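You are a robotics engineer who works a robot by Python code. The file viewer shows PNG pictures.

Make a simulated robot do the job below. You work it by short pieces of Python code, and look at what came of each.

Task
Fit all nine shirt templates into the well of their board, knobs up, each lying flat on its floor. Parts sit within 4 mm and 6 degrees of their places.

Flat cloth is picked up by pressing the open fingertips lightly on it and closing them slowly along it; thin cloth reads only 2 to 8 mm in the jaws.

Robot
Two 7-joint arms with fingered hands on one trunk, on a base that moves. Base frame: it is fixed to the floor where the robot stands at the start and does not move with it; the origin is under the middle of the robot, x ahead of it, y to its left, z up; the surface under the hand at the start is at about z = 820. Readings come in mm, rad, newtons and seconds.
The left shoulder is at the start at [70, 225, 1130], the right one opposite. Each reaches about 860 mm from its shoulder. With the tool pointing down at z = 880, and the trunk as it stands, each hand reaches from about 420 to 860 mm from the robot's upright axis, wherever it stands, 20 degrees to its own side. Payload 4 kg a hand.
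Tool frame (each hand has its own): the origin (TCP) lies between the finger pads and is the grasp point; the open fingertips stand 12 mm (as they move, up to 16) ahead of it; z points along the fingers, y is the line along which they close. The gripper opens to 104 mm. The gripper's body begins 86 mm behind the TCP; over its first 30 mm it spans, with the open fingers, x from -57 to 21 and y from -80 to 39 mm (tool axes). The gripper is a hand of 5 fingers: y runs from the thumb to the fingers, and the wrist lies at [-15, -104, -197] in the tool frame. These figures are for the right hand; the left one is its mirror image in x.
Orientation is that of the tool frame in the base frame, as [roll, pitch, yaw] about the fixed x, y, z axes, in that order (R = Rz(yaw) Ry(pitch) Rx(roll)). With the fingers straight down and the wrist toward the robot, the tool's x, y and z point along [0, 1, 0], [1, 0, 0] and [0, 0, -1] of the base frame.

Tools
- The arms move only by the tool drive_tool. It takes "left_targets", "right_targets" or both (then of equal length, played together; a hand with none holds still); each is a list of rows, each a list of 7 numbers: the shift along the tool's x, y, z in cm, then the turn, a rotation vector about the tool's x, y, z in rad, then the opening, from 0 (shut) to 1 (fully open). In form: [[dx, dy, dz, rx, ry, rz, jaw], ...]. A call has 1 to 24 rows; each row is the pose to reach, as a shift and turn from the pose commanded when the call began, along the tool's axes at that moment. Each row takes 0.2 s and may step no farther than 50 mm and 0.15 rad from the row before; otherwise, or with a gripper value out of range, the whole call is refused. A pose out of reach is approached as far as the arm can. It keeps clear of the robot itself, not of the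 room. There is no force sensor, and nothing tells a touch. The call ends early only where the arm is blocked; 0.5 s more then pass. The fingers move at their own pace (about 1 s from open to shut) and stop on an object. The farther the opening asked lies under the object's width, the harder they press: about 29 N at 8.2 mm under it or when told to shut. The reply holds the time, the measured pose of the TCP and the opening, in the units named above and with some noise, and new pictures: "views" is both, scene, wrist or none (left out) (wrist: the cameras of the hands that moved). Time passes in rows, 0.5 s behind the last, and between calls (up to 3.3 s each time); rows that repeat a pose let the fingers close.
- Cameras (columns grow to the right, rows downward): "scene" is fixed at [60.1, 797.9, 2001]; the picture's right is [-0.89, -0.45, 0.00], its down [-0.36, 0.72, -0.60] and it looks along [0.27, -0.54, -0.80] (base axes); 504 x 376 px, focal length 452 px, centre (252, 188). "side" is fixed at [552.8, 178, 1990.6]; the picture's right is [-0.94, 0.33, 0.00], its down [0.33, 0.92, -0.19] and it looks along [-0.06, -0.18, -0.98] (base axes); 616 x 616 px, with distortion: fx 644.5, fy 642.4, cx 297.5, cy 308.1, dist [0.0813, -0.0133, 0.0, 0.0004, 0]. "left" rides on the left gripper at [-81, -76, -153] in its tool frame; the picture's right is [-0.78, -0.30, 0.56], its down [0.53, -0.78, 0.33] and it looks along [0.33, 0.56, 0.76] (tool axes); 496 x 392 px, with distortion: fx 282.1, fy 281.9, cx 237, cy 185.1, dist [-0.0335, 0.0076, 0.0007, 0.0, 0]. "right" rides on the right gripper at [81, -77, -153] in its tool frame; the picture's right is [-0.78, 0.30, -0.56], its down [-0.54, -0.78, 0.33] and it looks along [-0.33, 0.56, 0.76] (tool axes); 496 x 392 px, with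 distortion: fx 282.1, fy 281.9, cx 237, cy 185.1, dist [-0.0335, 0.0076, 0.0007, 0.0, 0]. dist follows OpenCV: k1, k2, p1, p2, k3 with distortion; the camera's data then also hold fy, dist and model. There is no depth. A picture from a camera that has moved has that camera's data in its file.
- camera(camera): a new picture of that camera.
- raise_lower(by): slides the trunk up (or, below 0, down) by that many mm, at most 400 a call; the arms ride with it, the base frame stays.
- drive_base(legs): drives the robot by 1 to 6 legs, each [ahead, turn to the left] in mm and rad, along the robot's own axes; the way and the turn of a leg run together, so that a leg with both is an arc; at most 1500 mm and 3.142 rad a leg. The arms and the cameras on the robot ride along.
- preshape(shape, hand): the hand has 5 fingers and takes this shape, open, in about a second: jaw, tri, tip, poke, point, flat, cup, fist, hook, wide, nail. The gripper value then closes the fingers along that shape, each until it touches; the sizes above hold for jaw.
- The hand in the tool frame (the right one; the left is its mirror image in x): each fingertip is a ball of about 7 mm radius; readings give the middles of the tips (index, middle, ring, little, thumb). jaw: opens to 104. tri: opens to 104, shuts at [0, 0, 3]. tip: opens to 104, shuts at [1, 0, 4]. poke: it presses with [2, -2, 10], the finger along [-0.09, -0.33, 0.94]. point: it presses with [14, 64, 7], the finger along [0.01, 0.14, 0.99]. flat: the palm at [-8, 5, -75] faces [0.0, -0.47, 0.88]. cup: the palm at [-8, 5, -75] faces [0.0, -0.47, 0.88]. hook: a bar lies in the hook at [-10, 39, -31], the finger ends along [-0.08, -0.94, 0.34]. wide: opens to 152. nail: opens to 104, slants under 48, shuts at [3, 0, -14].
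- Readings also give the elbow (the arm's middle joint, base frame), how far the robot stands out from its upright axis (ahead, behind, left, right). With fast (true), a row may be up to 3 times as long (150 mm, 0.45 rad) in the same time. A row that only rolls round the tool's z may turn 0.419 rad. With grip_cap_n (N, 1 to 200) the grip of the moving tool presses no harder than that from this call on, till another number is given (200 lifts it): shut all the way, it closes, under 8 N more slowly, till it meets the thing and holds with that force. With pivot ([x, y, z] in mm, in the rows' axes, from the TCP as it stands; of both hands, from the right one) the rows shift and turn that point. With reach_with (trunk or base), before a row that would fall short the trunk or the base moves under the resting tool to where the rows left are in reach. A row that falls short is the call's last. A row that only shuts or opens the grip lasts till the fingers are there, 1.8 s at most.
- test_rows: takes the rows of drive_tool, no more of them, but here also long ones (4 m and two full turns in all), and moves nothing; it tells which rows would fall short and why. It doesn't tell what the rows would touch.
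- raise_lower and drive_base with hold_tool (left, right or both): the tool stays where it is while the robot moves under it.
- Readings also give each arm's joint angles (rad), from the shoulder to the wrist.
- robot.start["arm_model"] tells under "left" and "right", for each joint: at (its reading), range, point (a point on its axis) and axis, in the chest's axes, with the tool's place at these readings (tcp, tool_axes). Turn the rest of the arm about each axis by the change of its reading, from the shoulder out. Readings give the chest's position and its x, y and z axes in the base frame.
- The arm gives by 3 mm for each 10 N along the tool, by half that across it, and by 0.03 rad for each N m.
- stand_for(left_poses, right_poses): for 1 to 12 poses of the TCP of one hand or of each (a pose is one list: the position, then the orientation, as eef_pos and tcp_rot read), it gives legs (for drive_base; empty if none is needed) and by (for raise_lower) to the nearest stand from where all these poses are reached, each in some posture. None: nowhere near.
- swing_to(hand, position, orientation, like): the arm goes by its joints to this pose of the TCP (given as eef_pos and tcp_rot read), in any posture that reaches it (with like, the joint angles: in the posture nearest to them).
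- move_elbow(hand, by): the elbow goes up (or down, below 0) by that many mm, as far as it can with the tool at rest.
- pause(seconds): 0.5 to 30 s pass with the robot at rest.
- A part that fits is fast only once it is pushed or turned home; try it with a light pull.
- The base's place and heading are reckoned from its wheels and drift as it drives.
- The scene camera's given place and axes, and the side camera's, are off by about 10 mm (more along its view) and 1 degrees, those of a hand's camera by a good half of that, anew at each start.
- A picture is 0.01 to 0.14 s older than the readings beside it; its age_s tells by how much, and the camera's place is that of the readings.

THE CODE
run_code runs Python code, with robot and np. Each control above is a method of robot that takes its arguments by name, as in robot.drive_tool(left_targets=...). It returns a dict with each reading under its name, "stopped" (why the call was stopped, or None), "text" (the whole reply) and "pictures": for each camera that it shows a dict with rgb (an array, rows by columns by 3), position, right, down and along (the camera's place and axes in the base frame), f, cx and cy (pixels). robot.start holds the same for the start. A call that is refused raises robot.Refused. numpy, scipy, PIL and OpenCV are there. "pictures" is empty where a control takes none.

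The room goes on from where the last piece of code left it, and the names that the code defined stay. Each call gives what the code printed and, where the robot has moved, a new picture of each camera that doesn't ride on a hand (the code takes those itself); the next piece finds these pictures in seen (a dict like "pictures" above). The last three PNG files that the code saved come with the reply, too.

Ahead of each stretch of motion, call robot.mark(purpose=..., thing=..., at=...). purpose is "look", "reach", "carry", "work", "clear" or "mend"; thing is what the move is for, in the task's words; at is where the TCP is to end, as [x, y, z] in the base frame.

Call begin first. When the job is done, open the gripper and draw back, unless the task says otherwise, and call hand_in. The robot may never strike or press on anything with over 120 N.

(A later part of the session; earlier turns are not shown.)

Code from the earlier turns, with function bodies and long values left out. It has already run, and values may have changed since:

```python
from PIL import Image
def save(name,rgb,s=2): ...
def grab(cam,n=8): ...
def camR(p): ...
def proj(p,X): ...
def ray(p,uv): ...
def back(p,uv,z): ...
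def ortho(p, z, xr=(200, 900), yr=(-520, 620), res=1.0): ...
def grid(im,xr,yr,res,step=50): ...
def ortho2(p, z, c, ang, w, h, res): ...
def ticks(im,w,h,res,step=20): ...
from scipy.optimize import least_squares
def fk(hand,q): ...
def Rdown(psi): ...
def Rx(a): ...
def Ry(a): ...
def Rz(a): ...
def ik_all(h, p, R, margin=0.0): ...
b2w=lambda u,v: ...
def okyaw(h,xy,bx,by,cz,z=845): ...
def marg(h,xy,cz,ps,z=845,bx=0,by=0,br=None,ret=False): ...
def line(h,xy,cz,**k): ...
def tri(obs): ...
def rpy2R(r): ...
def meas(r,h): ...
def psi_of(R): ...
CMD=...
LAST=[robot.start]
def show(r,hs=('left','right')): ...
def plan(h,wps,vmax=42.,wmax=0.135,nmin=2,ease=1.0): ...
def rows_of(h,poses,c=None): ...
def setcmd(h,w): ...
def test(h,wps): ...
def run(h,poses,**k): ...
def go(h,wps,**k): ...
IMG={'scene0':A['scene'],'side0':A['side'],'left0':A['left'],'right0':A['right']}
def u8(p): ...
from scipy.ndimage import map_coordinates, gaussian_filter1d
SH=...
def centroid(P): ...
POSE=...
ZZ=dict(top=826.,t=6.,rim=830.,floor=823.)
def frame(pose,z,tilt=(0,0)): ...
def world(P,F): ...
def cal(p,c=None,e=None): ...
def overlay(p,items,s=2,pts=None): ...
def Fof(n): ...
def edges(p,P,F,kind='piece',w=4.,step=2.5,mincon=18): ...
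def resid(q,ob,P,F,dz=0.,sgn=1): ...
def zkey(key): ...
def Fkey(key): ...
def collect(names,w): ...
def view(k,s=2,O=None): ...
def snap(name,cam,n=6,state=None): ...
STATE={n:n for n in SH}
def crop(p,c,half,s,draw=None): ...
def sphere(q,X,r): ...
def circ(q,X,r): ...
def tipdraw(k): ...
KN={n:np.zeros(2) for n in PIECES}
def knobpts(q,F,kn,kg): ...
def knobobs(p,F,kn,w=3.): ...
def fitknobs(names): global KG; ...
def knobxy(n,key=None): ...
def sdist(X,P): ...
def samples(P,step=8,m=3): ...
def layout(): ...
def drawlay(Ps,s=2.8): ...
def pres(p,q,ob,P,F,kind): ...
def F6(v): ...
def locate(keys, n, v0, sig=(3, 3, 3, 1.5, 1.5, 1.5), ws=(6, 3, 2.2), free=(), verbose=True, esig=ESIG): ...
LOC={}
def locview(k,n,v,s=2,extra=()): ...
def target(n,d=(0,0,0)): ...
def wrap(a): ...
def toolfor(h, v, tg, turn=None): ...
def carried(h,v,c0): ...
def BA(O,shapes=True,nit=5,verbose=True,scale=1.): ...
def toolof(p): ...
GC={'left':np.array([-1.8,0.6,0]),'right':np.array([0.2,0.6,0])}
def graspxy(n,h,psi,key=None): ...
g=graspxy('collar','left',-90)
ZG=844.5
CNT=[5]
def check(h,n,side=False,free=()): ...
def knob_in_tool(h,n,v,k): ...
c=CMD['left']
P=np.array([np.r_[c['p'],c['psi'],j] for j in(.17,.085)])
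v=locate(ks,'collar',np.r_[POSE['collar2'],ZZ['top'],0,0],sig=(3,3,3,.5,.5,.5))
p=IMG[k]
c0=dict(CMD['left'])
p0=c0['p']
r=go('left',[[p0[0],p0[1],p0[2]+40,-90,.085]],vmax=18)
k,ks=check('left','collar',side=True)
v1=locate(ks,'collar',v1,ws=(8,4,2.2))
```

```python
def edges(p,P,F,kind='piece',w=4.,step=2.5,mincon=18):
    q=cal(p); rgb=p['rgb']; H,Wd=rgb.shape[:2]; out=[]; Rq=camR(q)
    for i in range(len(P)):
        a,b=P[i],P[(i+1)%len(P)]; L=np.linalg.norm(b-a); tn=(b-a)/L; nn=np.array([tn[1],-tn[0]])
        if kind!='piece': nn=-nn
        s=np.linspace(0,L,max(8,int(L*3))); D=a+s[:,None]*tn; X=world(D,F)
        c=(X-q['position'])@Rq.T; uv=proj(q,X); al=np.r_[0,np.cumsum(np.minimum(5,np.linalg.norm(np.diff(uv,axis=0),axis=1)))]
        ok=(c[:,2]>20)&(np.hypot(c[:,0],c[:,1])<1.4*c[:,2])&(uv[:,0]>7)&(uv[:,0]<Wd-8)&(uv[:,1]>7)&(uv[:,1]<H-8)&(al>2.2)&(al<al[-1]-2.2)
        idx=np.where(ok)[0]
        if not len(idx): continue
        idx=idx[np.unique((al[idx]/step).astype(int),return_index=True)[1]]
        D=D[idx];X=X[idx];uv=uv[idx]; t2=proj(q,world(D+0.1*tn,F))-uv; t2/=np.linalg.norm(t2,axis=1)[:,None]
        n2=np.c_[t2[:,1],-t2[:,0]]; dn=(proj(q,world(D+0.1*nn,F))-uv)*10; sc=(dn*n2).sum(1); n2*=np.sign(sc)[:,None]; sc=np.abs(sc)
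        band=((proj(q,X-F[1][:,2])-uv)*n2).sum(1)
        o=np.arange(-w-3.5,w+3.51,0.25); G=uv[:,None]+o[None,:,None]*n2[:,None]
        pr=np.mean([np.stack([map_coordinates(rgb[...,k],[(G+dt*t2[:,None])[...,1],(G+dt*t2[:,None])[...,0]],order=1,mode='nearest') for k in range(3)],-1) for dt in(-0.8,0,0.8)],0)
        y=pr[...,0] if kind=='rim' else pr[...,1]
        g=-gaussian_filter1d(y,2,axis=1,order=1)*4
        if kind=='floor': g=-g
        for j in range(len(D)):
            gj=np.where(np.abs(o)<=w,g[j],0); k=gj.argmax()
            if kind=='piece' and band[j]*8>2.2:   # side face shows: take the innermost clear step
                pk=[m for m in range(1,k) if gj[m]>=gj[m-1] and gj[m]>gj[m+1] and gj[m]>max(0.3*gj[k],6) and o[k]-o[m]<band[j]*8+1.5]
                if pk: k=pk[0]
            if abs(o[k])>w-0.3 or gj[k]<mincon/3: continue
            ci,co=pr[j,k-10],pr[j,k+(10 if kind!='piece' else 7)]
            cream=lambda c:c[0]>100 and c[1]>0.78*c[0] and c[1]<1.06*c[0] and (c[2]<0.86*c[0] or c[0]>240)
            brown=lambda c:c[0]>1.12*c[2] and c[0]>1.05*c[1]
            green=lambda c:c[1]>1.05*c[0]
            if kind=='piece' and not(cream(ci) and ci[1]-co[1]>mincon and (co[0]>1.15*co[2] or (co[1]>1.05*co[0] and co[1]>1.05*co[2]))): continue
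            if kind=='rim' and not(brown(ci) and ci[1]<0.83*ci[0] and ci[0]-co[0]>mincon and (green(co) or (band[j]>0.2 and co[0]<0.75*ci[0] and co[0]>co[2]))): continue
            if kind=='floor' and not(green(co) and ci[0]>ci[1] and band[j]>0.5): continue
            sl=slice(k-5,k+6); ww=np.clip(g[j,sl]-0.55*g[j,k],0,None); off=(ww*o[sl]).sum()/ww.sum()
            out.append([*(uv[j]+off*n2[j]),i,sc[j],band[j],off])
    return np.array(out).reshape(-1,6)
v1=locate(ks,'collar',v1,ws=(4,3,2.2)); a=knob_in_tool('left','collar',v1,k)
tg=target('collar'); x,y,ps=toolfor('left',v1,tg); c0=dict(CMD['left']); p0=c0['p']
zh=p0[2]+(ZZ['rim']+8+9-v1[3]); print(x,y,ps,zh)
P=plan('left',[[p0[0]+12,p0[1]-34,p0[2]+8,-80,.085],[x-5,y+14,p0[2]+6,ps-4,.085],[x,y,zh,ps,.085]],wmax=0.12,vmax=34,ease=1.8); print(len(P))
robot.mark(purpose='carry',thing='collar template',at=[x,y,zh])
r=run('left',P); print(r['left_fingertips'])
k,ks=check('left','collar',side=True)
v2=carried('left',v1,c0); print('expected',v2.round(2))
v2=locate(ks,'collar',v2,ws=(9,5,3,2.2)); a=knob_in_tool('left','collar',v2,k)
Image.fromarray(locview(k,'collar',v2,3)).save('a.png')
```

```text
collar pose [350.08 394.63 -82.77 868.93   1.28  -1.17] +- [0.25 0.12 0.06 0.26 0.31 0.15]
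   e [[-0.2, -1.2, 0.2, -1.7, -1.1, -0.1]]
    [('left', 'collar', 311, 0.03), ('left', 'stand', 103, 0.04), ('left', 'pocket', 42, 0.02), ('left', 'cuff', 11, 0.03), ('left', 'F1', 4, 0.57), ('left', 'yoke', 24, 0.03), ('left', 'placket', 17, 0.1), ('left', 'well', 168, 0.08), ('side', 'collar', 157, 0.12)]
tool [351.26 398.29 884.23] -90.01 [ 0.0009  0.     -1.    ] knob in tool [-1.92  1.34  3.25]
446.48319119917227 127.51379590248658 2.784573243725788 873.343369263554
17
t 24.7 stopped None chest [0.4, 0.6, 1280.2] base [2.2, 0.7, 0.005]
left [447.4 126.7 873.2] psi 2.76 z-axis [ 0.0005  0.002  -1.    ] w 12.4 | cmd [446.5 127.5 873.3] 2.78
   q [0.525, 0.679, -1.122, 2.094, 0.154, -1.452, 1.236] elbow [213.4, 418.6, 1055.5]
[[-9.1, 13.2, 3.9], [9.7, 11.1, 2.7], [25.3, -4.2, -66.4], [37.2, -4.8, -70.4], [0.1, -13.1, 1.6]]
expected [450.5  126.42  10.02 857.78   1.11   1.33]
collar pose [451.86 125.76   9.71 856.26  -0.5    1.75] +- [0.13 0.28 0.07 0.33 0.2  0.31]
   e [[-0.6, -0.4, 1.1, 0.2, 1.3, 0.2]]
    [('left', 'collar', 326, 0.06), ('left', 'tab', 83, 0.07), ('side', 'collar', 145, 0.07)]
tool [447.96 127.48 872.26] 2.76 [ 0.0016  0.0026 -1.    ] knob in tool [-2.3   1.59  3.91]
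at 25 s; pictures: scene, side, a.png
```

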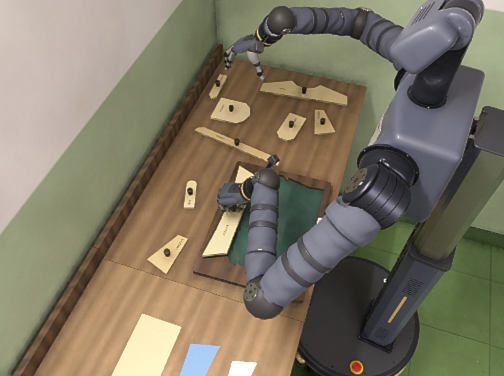

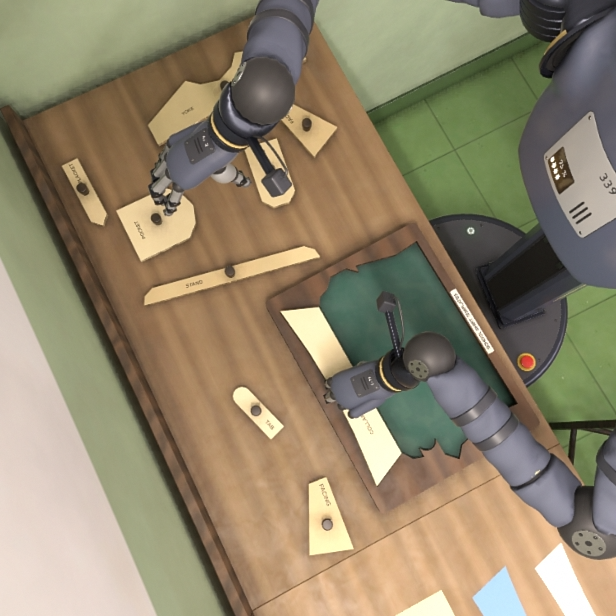

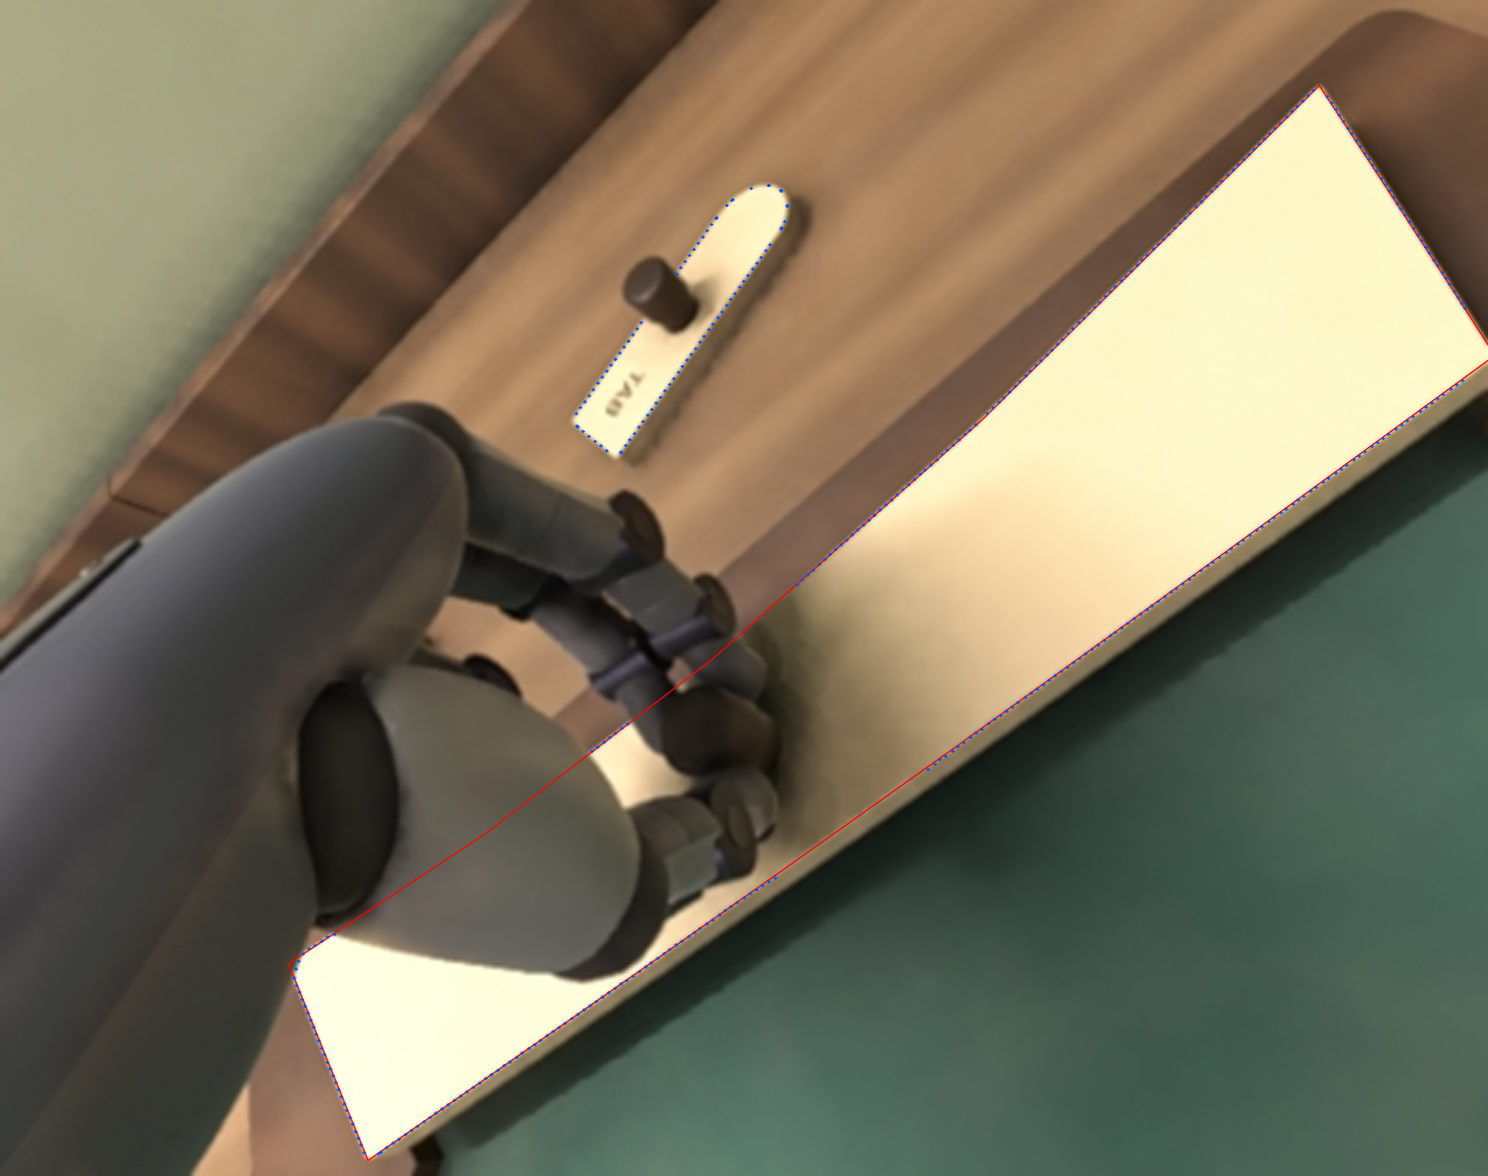

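```python
def corners(n,v):
    F=F6(v); return F[0]+np.c_[SH[n],np.full(len(SH[n]),-8.)]@F[1].T
def gaps(n,v):
    # smallest clearance of the piece's underside to the well wall and to the pieces that lie in the well
    F=F6(v); S_=np.vstack([samples(SH[n],4,0.5),SH[n]]); X=(F[0]+np.c_[S_,np.full(len(S_),-8.)]@F[1].T)[:,:2]; out={}
    for m,key in STATE.items():
        if m==n or key is None or not(m=='well' or '@' in key): continue
        Pm=world(SH[m],Fkey(key))[:,:2]; d=sdist(X,Pm)*(-1 if m=='well' else 1); d2=sdist(Pm,corners(n,v)[:,:2]).min()
        if min(d.min(),d2)<8: out[m]=round(float(min(d.min(),d2)),2)
    return out
def report(n,v,tg):
    e=v[:2]-tg[:2]; F=Fkey('well'); z=corners(n,v)[:,2]
    print('off (u,v)',(F[1][:2,:2].T@e).round(2),'deg',round(wrap(v[2]-tg[2]),2),'underside z',z.min().round(1),z.max().round(1),'gaps',gaps(n,v))
def mid(v): w=v.copy(); w[:2]=(F6(v)[0]-4*F6(v)[1][:,2])[:2]; return w
def lower(h,n,v,tg,ztop,gain=1.,side=True,rows=None,free=(),ws=(4,3,2.2)):
    c0=dict(CMD[h]); x,y,ps=toolfor(h,mid(v),tg); d=np.array([x-c0['p'][0],y-c0['p'][1],ps-c0['psi']])*gain; dz=ztop-v[3]
    N=rows or max(2,int(np.ceil(abs(dz)/4.))); P=[]
    for i in range(1,N+1):
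        a=min(1,i/max(1,N*0.4)); b=i/N
        P.append([c0['p'][0]+a*d[0],c0['p'][1]+a*d[1],c0['p'][2]+b*dz,c0['psi']+a*d[2],c0['jaw']])
    robot.mark(purpose='carry',thing=NAME[n],at=[float(a) for a in P[-1][:3]])
    r=run(h,np.array(P)); k,ks=check(h,n,side=side)
    v2=locate(ks,n,carried(h,v,c0),ws=ws,free=free); knob_in_tool(h,n,v2,k); report(n,v2,tg); LOC['k']=k; LOC['ks']=ks
    return v2
NAME={'collar':'collar template','stand':'stand template','yoke':'yoke template','pocket':'pocket template','cuff':'cuff template','placket':'placket template','tab':'tab template','F1':'right facing template','F2':'left facing template'}
tg=target('collar',(0,0.2,0)); report('collar',v2,tg)
v3=lower('left','collar',v2,tg,851.8)
```

```text
off (u,v) [0.89 1.03] deg -0.3 underside z 846.5 849.7 gaps {'well': -0.6}
t 25.6 stopped None chest [0.4, 0.7, 1280.2] base [2.2, 0.7, 0.005]
left [446.2 127.8 868.7] psi 3.33 z-axis [ 0.0005  0.002  -1.    ] w 12.9 | cmd [445.4 128.2 868.9] 3.09
   q [0.517, 0.681, -1.122, 2.089, 0.143, -1.449, 1.244] elbow [207.9, 419.3, 1053.7]
collar pose [450.63 126.65   8.38 852.91   0.15   0.99] +- [0.13 0.28 0.07 0.33 0.22 0.37]
   e [[-0.7, -0.1, 0.7, -0.1, 1.4, 0.4]]
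    [('left', 'collar', 313, 0.04), ('left', 'tab', 87, 0.04), ('side', 'collar', 145, 0.06)]
tool [447.07 128.21 868.4 ] 3.36 [ 0.0019  0.003  -1.    ] knob in tool [-2.21  1.06  3.44]
off (u,v) [-0.2  -0.03] deg -1.64 underside z 843.4 846.1 gaps {'well': -3.66}
at 26 s; pictures: scene, side
```

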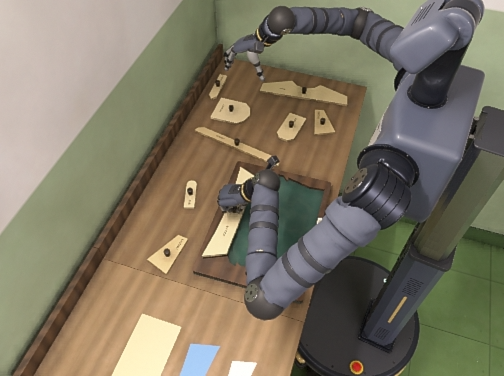

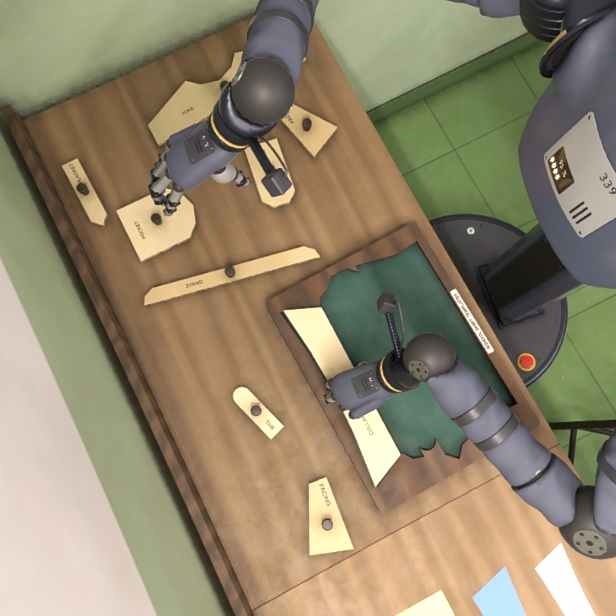

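```python
for i in range(4):
    r=robot.camera(camera='left'); p=dict(r['pictures']['left']); print(r.get('time_s'),p['age_s'],p['position'])
    p['rgb']=p['rgb'].astype(np.float32); p['cam']='left'; p['state']=dict(STATE); IMG['tmp']=p
    v4=locate(['tmp'],'collar',v3,ws=(6,3,2.2),verbose=False); print(v4.round(2))
```

```text
None 0.035 [ 374.7   41.6 1020.2]
[450.11 126.38   8.38 853.33   0.17   0.76]
None 0.035 [ 374.7   41.6 1020.2]
[450.15 126.29   8.38 853.27   0.18   0.94]
None 0.035 [ 374.7   41.6 1020.2]
[450.13 126.3    8.39 853.3    0.2    0.87]
None 0.035 [ 374.7   41.6 1020.2]
[450.13 126.28   8.39 853.29   0.19   0.92]
at 26 s; pictures: none, as the robot has not moved
```

```python
for i in range(2):
    r=robot.pause(seconds=0.5); LAST[0]=r
    k,ks=check('left','collar',side=True)
    v4=locate(ks,'collar',v4,ws=(6,3,2.2),verbose=False); print(r['time_s'],v4.round(2),r['left_fingertips'][:2],r['left_fingertips'][4]); knob_in_tool('left','collar',v4,k)
```

```text
26.1 [450.45 126.17   9.8  852.2    0.16   1.66] [[-8.0, 13.2, 4.0], [7.7, 11.0, 3.1]] [0.9, -12.8, 3.1]
tool [446.91 128.   868.08] 3.33 [ 0.0013  0.0029 -1.    ] knob in tool [-2.56  1.18  3.81]
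26.6 [450.4  126.58  10.89 852.28  -0.     1.59] [[-8.0, 13.2, 4.0], [8.7, 10.5, 3.2]] [0.9, -12.8, 3.1]
tool [446.93 127.86 868.13] 3.28 [ 0.0014  0.0027 -1.    ] knob in tool [-2.01  1.14  3.78]
at 27 s; pictures: scene, side
```

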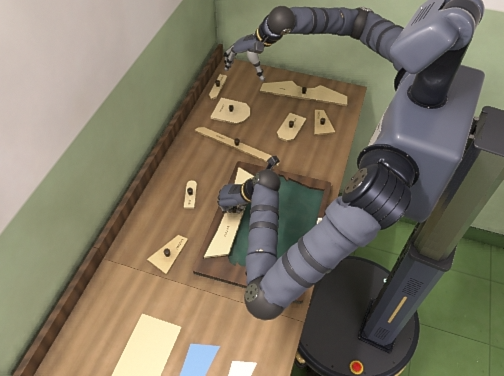

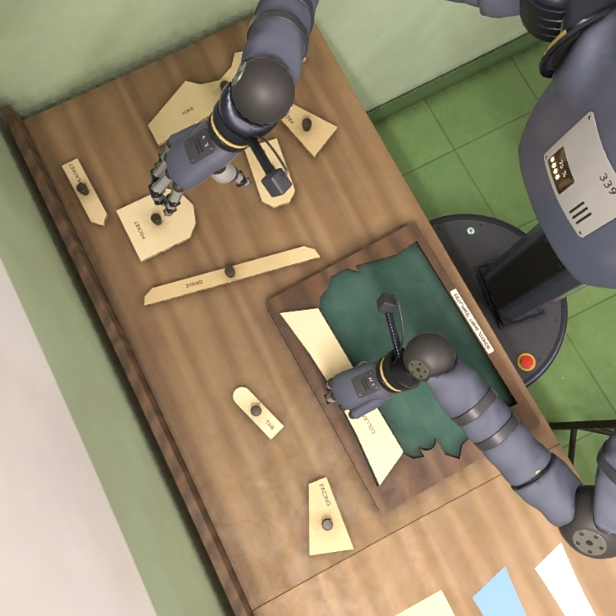

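```python
for c,vv in((8,v1),(9,v2),(10,v3),(11,v4),(12,v4)):
    out=[]
    for cam in('left','side'):
        p=IMG[cam+str(c)]; w=locate([cam+str(c)],'collar',vv,sig=(3,3,3,1.5 if cam=='left' else .3,1.5 if cam=='left' else .3,1.5 if cam=='left' else .3),ws=(6,4,3,2.2),verbose=False); out.append((cam,p['age_s'],w.round(2).tolist()))
    print(c,out)
```

```text
8 [('left', 0.049, [350.15, 394.62, -82.79, 868.88, 1.19, -1.18]), ('side', 0.117, [350.07, 394.6, -82.72, 868.99, 1.33, -1.06])]
9 [('left', 0.031, [450.99, 125.42, 9.63, 856.93, -0.66, 1.85]), ('side', 0.1, [451.9, 125.93, 9.75, 856.26, -0.49, 1.77])]
10 [('left', 0.035, [450.14, 126.3, 8.39, 853.29, 0.19, 0.91]), ('side', 0.071, [450.65, 126.75, 8.39, 852.93, 0.15, 1.01])]
11 [('left', 0.047, [449.86, 125.78, 9.81, 852.58, 0.13, 1.67]), ('side', 0.116, [450.47, 126.38, 9.82, 852.29, -0.0, 1.61])]
12 [('left', 0.026, [449.85, 126.0, 11.01, 852.59, 0.09, 1.47]), ('side', 0.095, [450.42, 126.71, 10.87, 852.29, 0.01, 1.61])]
at 27 s; pictures: none, as the robot has not moved
```

```python
def shift(a,b,c,h=6):
    A_=np.log(IMG[a]['rgb'].mean(-1)+5).astype(np.float32);B_=np.log(IMG[b]['rgb'].mean(-1)+5).astype(np.float32)
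    yy,xx=np.mgrid[c[1]-h:c[1]+h+1,c[0]-h:c[0]+h+1]; t=A_[yy,xx]
    s=least_squares(lambda x:(map_coordinates(B_,[yy+x[1],xx+x[0]],order=3)*x[2]+x[3]-t).ravel(),[0,0,1,0]); return s.x[:2].round(2)
pts={'index joint':(239,200),'index pip':(214,172),'middle joint':(205,226),'thumb joint':(243,282),'thumb tip':(254,266),'knob top':(226,252),'knob foot':(256,250),'palm':(118,232)}
for a,b in(('left9','left10'),('left10','left11'),('left11','left12'),('left7','left8')):
    print(a,b,{n:shift(a,b,c).tolist() for n,c in pts.items()})
Image.fromarray(np.hstack([crop(IMG[k],(235,240),50,5) for k in('left10','left11','left12')])).save('a.png')
```

```text
left9 left10 {'index joint': [0.0, -0.05], 'index pip': [0.0, -0.12], 'middle joint': [0.02, -1.01], 'thumb joint': [-0.0, 0.08], 'thumb tip': [-0.0, 0.26], 'knob top': [0.0, -0.06], 'knob foot': [0.08, 0.39], 'palm': [0.0, -0.1]}
left10 left11 {'index joint': [0.01, 2.71], 'index pip': [0.0, 0.57], 'middle joint': [0.01, 0.12], 'thumb joint': [0.0, 0.0], 'thumb tip': [0.06, -2.07], 'knob top': [0.0, -0.47], 'knob foot': [0.0, 0.0], 'palm': [-0.02, 0.08]}
left11 left12 {'index joint': [0.0, 0.19], 'index pip': [-0.0, 0.16], 'middle joint': [-0.0, 0.94], 'thumb joint': [-0.02, 0.05], 'thumb tip': [0.0, 0.1], 'knob top': [-0.04, 0.02], 'knob foot': [-0.02, 0.08], 'palm': [0.0, 0.0]}
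left7 left8 {'index joint': [0.02, 0.56], 'index pip': [-0.12, -0.83], 'middle joint': [-0.01, 0.69], 'thumb joint': [-0.0, -0.01], 'thumb tip': [-0.0, 0.66], 'knob top': [0.17, -0.73], 'knob foot': [-0.0, 0.97], 'palm': [0.0, -0.01]}
at 27 s; pictures: a.png
```

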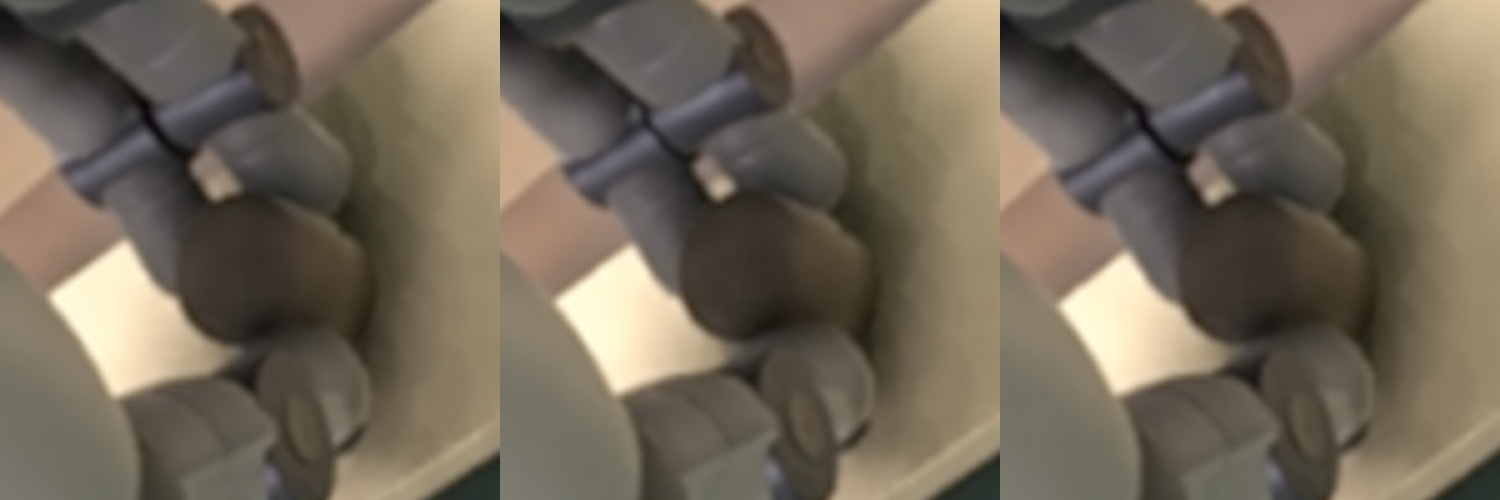

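```python
def shift(a,b,c,h=6):
    A_=np.log(IMG[a]['rgb'].astype(float).mean(-1)+5);B_=np.log(IMG[b]['rgb'].astype(float).mean(-1)+5)
    yy,xx=np.mgrid[c[1]-h:c[1]+h+1,c[0]-h:c[0]+h+1]; t=A_[yy,xx]
    s=least_squares(lambda x:(map_coordinates(B_,[yy+x[1]-1,xx+x[0]-1],order=3)*x[2]+x[3]-t).ravel(),[1,1,1,0.1],diff_step=1e-4); return (s.x[:2]-1).round(2)
pts={'index dip':(238,202),'index pip':(212,172),'middle dip':(203,224),'thumb ip':(242,281),'thumb tip':(254,266),'knob top':(224,248),'knob foot':(256,246),'palm':(110,235)}
for a,b in(('left9','left10'),('left10','left11'),('left11','left12'),('left7','left8')):
    print(a,b,{n:shift(a,b,c).tolist() for n,c in pts.items()})
```

```text
left9 left10 {'index dip': [0.04, -0.05], 'index pip': [-0.05, -0.36], 'middle dip': [1.46, -1.74], 'thumb ip': [0.16, 0.52], 'thumb tip': [0.08, 0.59], 'knob top': [-0.57, -1.73], 'knob foot': [0.34, 0.73], 'palm': [0.07, -0.07]}
left10 left11 {'index dip': [-1.19, 0.45], 'index pip': [-1.12, 1.1], 'middle dip': [0.65, 0.05], 'thumb ip': [0.5, -0.99], 'thumb tip': [0.77, -0.87], 'knob top': [0.63, -0.32], 'knob foot': [0.73, -0.21], 'palm': [-0.2, 0.24]}
left11 left12 {'index dip': [-0.14, 0.05], 'index pip': [-0.21, -0.12], 'middle dip': [-1.28, 1.27], 'thumb ip': [0.02, 0.26], 'thumb tip': [0.04, 0.16], 'knob top': [0.06, 1.25], 'knob foot': [-0.44, 0.2], 'palm': [-0.04, 0.01]}
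left7 left8 {'index dip': [0.71, 1.13], 'index pip': [0.14, 0.66], 'middle dip': [-0.78, 1.38], 'thumb ip': [-0.46, -0.12], 'thumb tip': [-0.54, 0.04], 'knob top': [0.75, 0.05], 'knob foot': [0.37, 0.3], 'palm': [0.0, -0.01]}
at 27 s; pictures: none, as the robot has not moved
```

```python
tg=target('collar',(0,-1.0,0)); vm=np.array([450.45,126.4,9.95,852.3,0.1,1.5])
v5=lower('left','collar',vm,tg,846.3,rows=3,ws=(7,4,2.2))
Image.fromarray(locview(LOC['k'],'collar',v5,3)).save('a.png')
```

```text
t 27.5 stopped None chest [0.4, 0.7, 1280.2] base [2.2, 0.7, 0.005]
left [446.1 128.  862.7] psi 3.22 z-axis [ 0.0005  0.002  -1.    ] w 12.5 | cmd [444.6 128.1 862.9] 3.15
   q [0.506, 0.679, -1.127, 2.077, 0.131, -1.433, 1.248] elbow [204.8, 419.3, 1050.0]
collar pose [450.08 125.98   9.98 846.31  -0.89   1.06] +- [0.13 0.28 0.07 0.32 0.21 0.31]
   e [[-0.1, -0.5, 0.8, -0.8, -0.1, -0.4]]
    [('left', 'collar', 337, 0.04), ('left', 'tab', 88, 0.04), ('side', 'collar', 142, 0.05)]
tool [446.37 127.94 862.21] 3.18 [ 0.0011  0.0013 -1.    ] knob in tool [-2.47  1.23  3.84]
off (u,v) [0.37 0.51] deg -0.04 underside z 835.5 840.7 gaps {'well': 0.81}
at 28 s; pictures: scene, side, a.png
```

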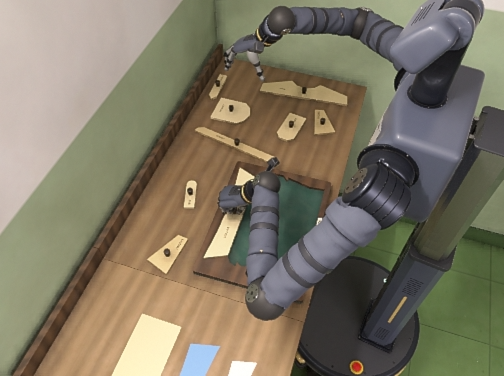

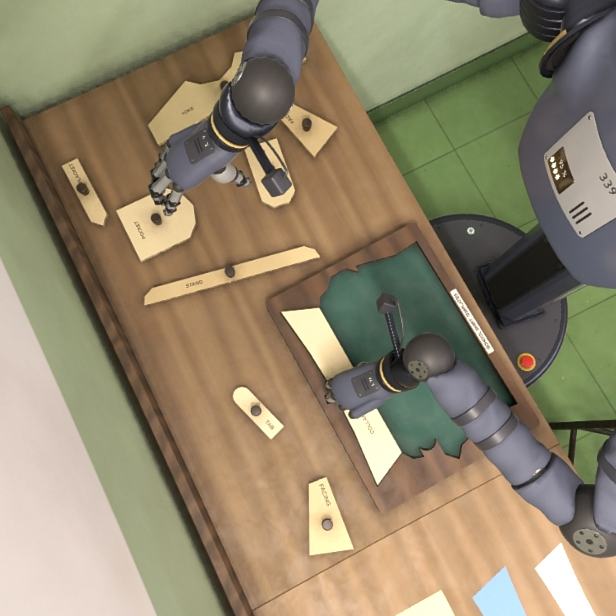

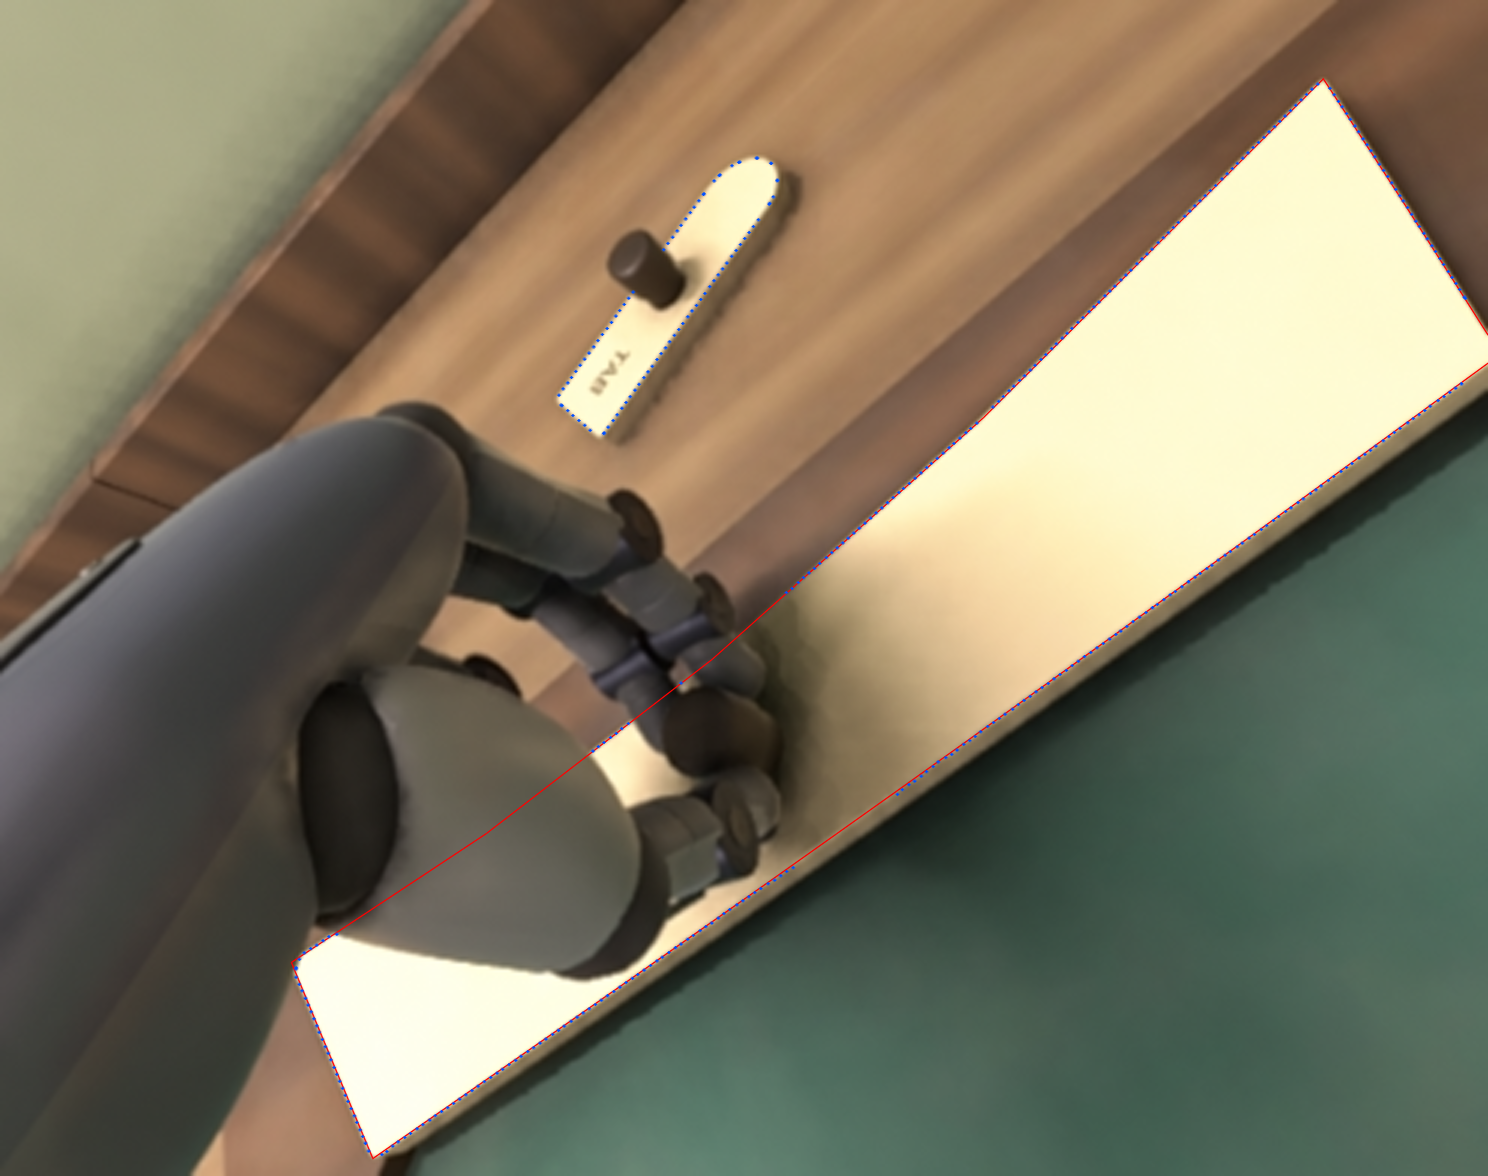

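```python
tg=target('collar',(0.1,-0.5,0))
v6=lower('left','collar',v5,tg,ZZ['in']-0.5,rows=2,ws=(7,4,2.2))
Image.fromarray(locview(LOC['k'],'collar',v6,3)).save('a.png')
```

```text
t 28.4 stopped None chest [-0.3, 0.6, 1280.3] base [2.2, 0.7, 0.005]
left [444.7 127.9 856. ] psi 3.33 z-axis [ 0.0025  0.0021 -1.    ] w 12.6 | cmd [444.6 128.4 855. ] 3.19
   q [0.496, 0.675, -1.131, 2.061, 0.117, -1.415, 1.251] elbow [201.2, 415.8, 1048.3]
collar pose [449.46 126.67   9.92 840.65   0.01   0.11] +- [0.13 0.23 0.06 0.28 0.18 0.31]
   e [[-0.5, -0.2, 0.9, -0.2, 0.4, 1.3]]
    [('left', 'collar', 351, 0.04), ('left', 'tab', 87, 0.03), ('left', 'well', 67, 0.06), ('side', 'collar', 143, 0.06)]
tool [445.83 128.13 855.94] 3.26 [ 0.0016  0.0023 -1.    ] knob in tool [-2.14  0.97  3.28]
off (u,v) [-0.52 -0.48] deg -0.09 underside z 832.5 832.8 gaps {'well': 0.89}
at 28 s; pictures: scene, side, a.png
```

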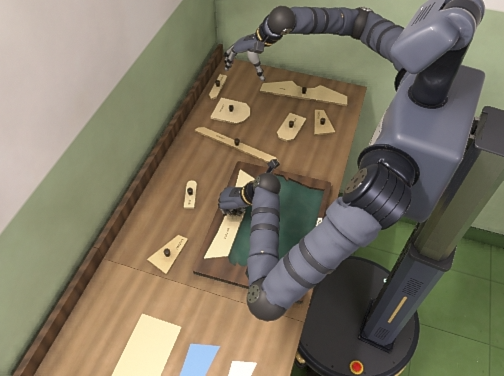

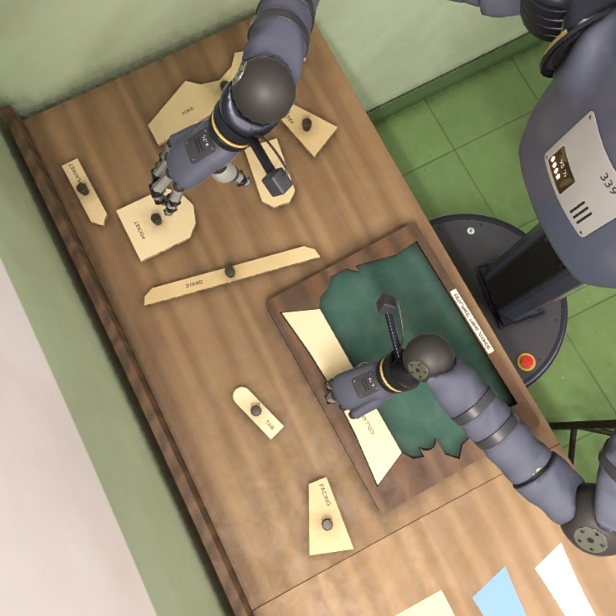

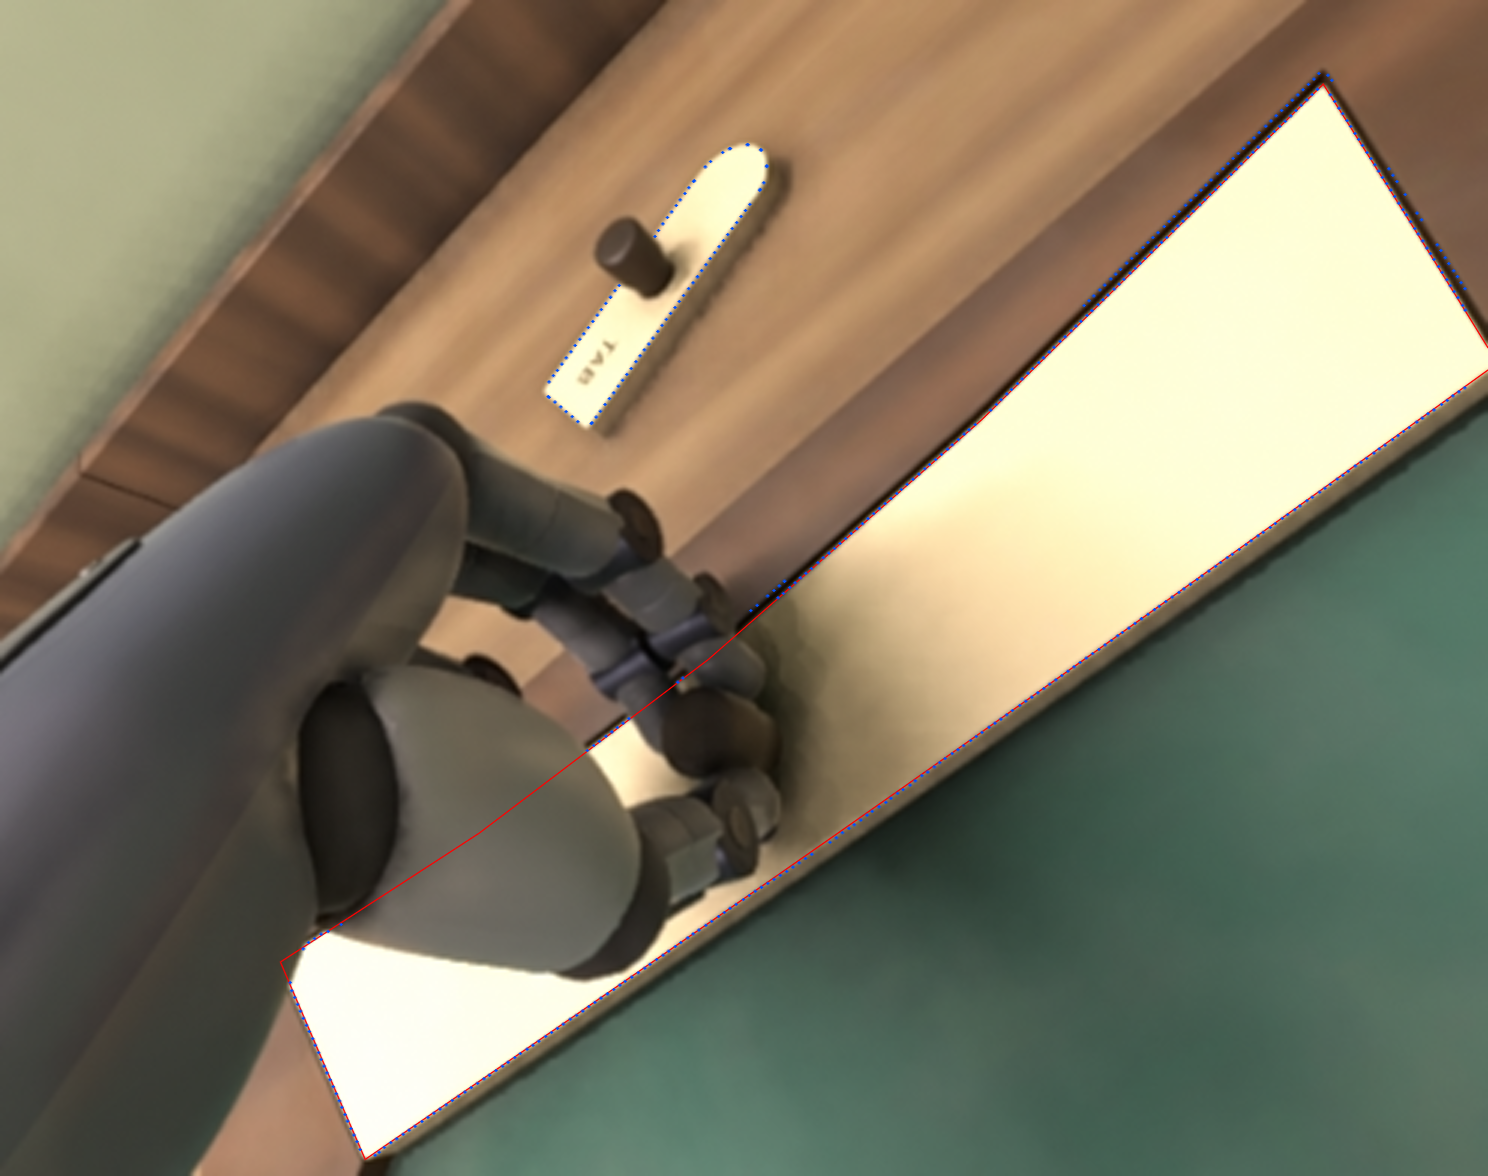

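```python
ZZ['in']=840.7; ZZ['floor']=832.7
h='left'; c=CMD[h]; tg=target('collar',(0,1.0,0)); d=tg[:2]-v6[:2]; print(d)
p1=c['p']+np.r_[d,1.0]
robot.mark(purpose='carry',thing=NAME['collar'],at=[float(a) for a in p1])
r=run(h,np.array([np.r_[c['p']+np.r_[d/2,1.0],c['psi']+.05,c['jaw']],np.r_[p1,c['psi']+.1,c['jaw']]]))
def release(h,wps,jaw=.3,**k):
    c=CMD[h]; first=np.r_[c['p'],c['psi'],jaw]; old=dict(c); CMD[h]=dict(c,jaw=jaw); P=plan(h,wps,**k); CMD[h]=old
    return np.vstack([first,P])
c=CMD[h]
P=release(h,[[c['p'][0],c['p'][1],c['p'][2]+32,c['psi'],.3],[c['p'][0]+18,c['p'][1]+40,c['p'][2]+68,c['psi']+3,.33],[555,400,950,20,.36]],ease=1.5); print(P.round(1))
robot.mark(purpose='clear',thing=NAME['collar'],at=[555,400,950])
r=run(h,P)
POSE['collar@']=tg.copy(); STATE['collar']='collar@'
k,ks=check('left','collar',side=True); snap('scene'+str(CNT[0]),'scene')
vv=locate([ks[1],'scene'+str(CNT[0])],'collar',np.r_[tg,ZZ['in'],0,0],sig=(2,2,1,1,.5,.5),ws=(3,2.2)); report('collar',vv,target('collar')); POSE['collar@']=vv[:3]
Image.fromarray(ortho2(IMG[ks[1]],ZZ['rim'],POSE['well'][:2],np.radians(POSE['well'][2]),460,360,0.4)).save('a.png')
```

```text
[ 2.02121768 -0.07246508]
t 29.2 stopped None chest [-0.1, 0.6, 1280.1] base [2.2, 0.7, 0.005]
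left [446.6 128.7 857.2] psi 3.33 z-axis [ 0.0005  0.002  -1.    ] w 11.9 | cmd [446.6 128.3 856. ] 3.29
   q [0.499, 0.674, -1.129, 2.058, 0.122, -1.417, 1.248] elbow [208.1, 415.6, 1045.7]
[[446.6 128.3 856.    3.3   0.3]
 [446.6 128.3 865.2   3.3   0.3]
 [447.  129.1 892.8   3.4   0.3]
 [459.7 157.1 919.3   5.5   0.3]
 [475.3 193.7 930.9   8.    0.3]
 [490.7 231.5 938.4  10.4   0.3]
 [505.7 269.8 943.6  12.7   0.4]
 [520.5 308.3 947.   14.9   0.4]
 [535.2 347.1 949.1  17.1   0.4]
 [546.2 376.5 949.8  18.7   0.4]
 [552.8 394.1 950.   19.7   0.4]
 [555.  400.  950.   20.    0.4]]
t 32.9 stopped None chest [1.3, -0.5, 1279.5] base [2.2, 0.7, 0.005]
left [555.5 399.1 949.7] psi 19.84 z-axis [ 0.0005  0.0034 -1.    ] w 36.0 | cmd [555. 400. 950.] 20.0
   q [0.635, 1.121, -0.791, 1.789, 0.67, -1.155, 0.984] elbow [173.7, 517.4, 1165.7]
collar pose [450.91 126.14   9.79 840.37   0.02  -0.05] +- [0.15 0.34 0.08 0.76 0.43 0.48]
   e []
    [('side', 'collar', 175, 0.05), ('scene', 'collar', 71, 0.07)]
off (u,v) [0.36 0.36] deg -0.22 underside z 832.3 832.4 gaps {'well': 0.28}
at 33 s; pictures: scene, side, a.png
```

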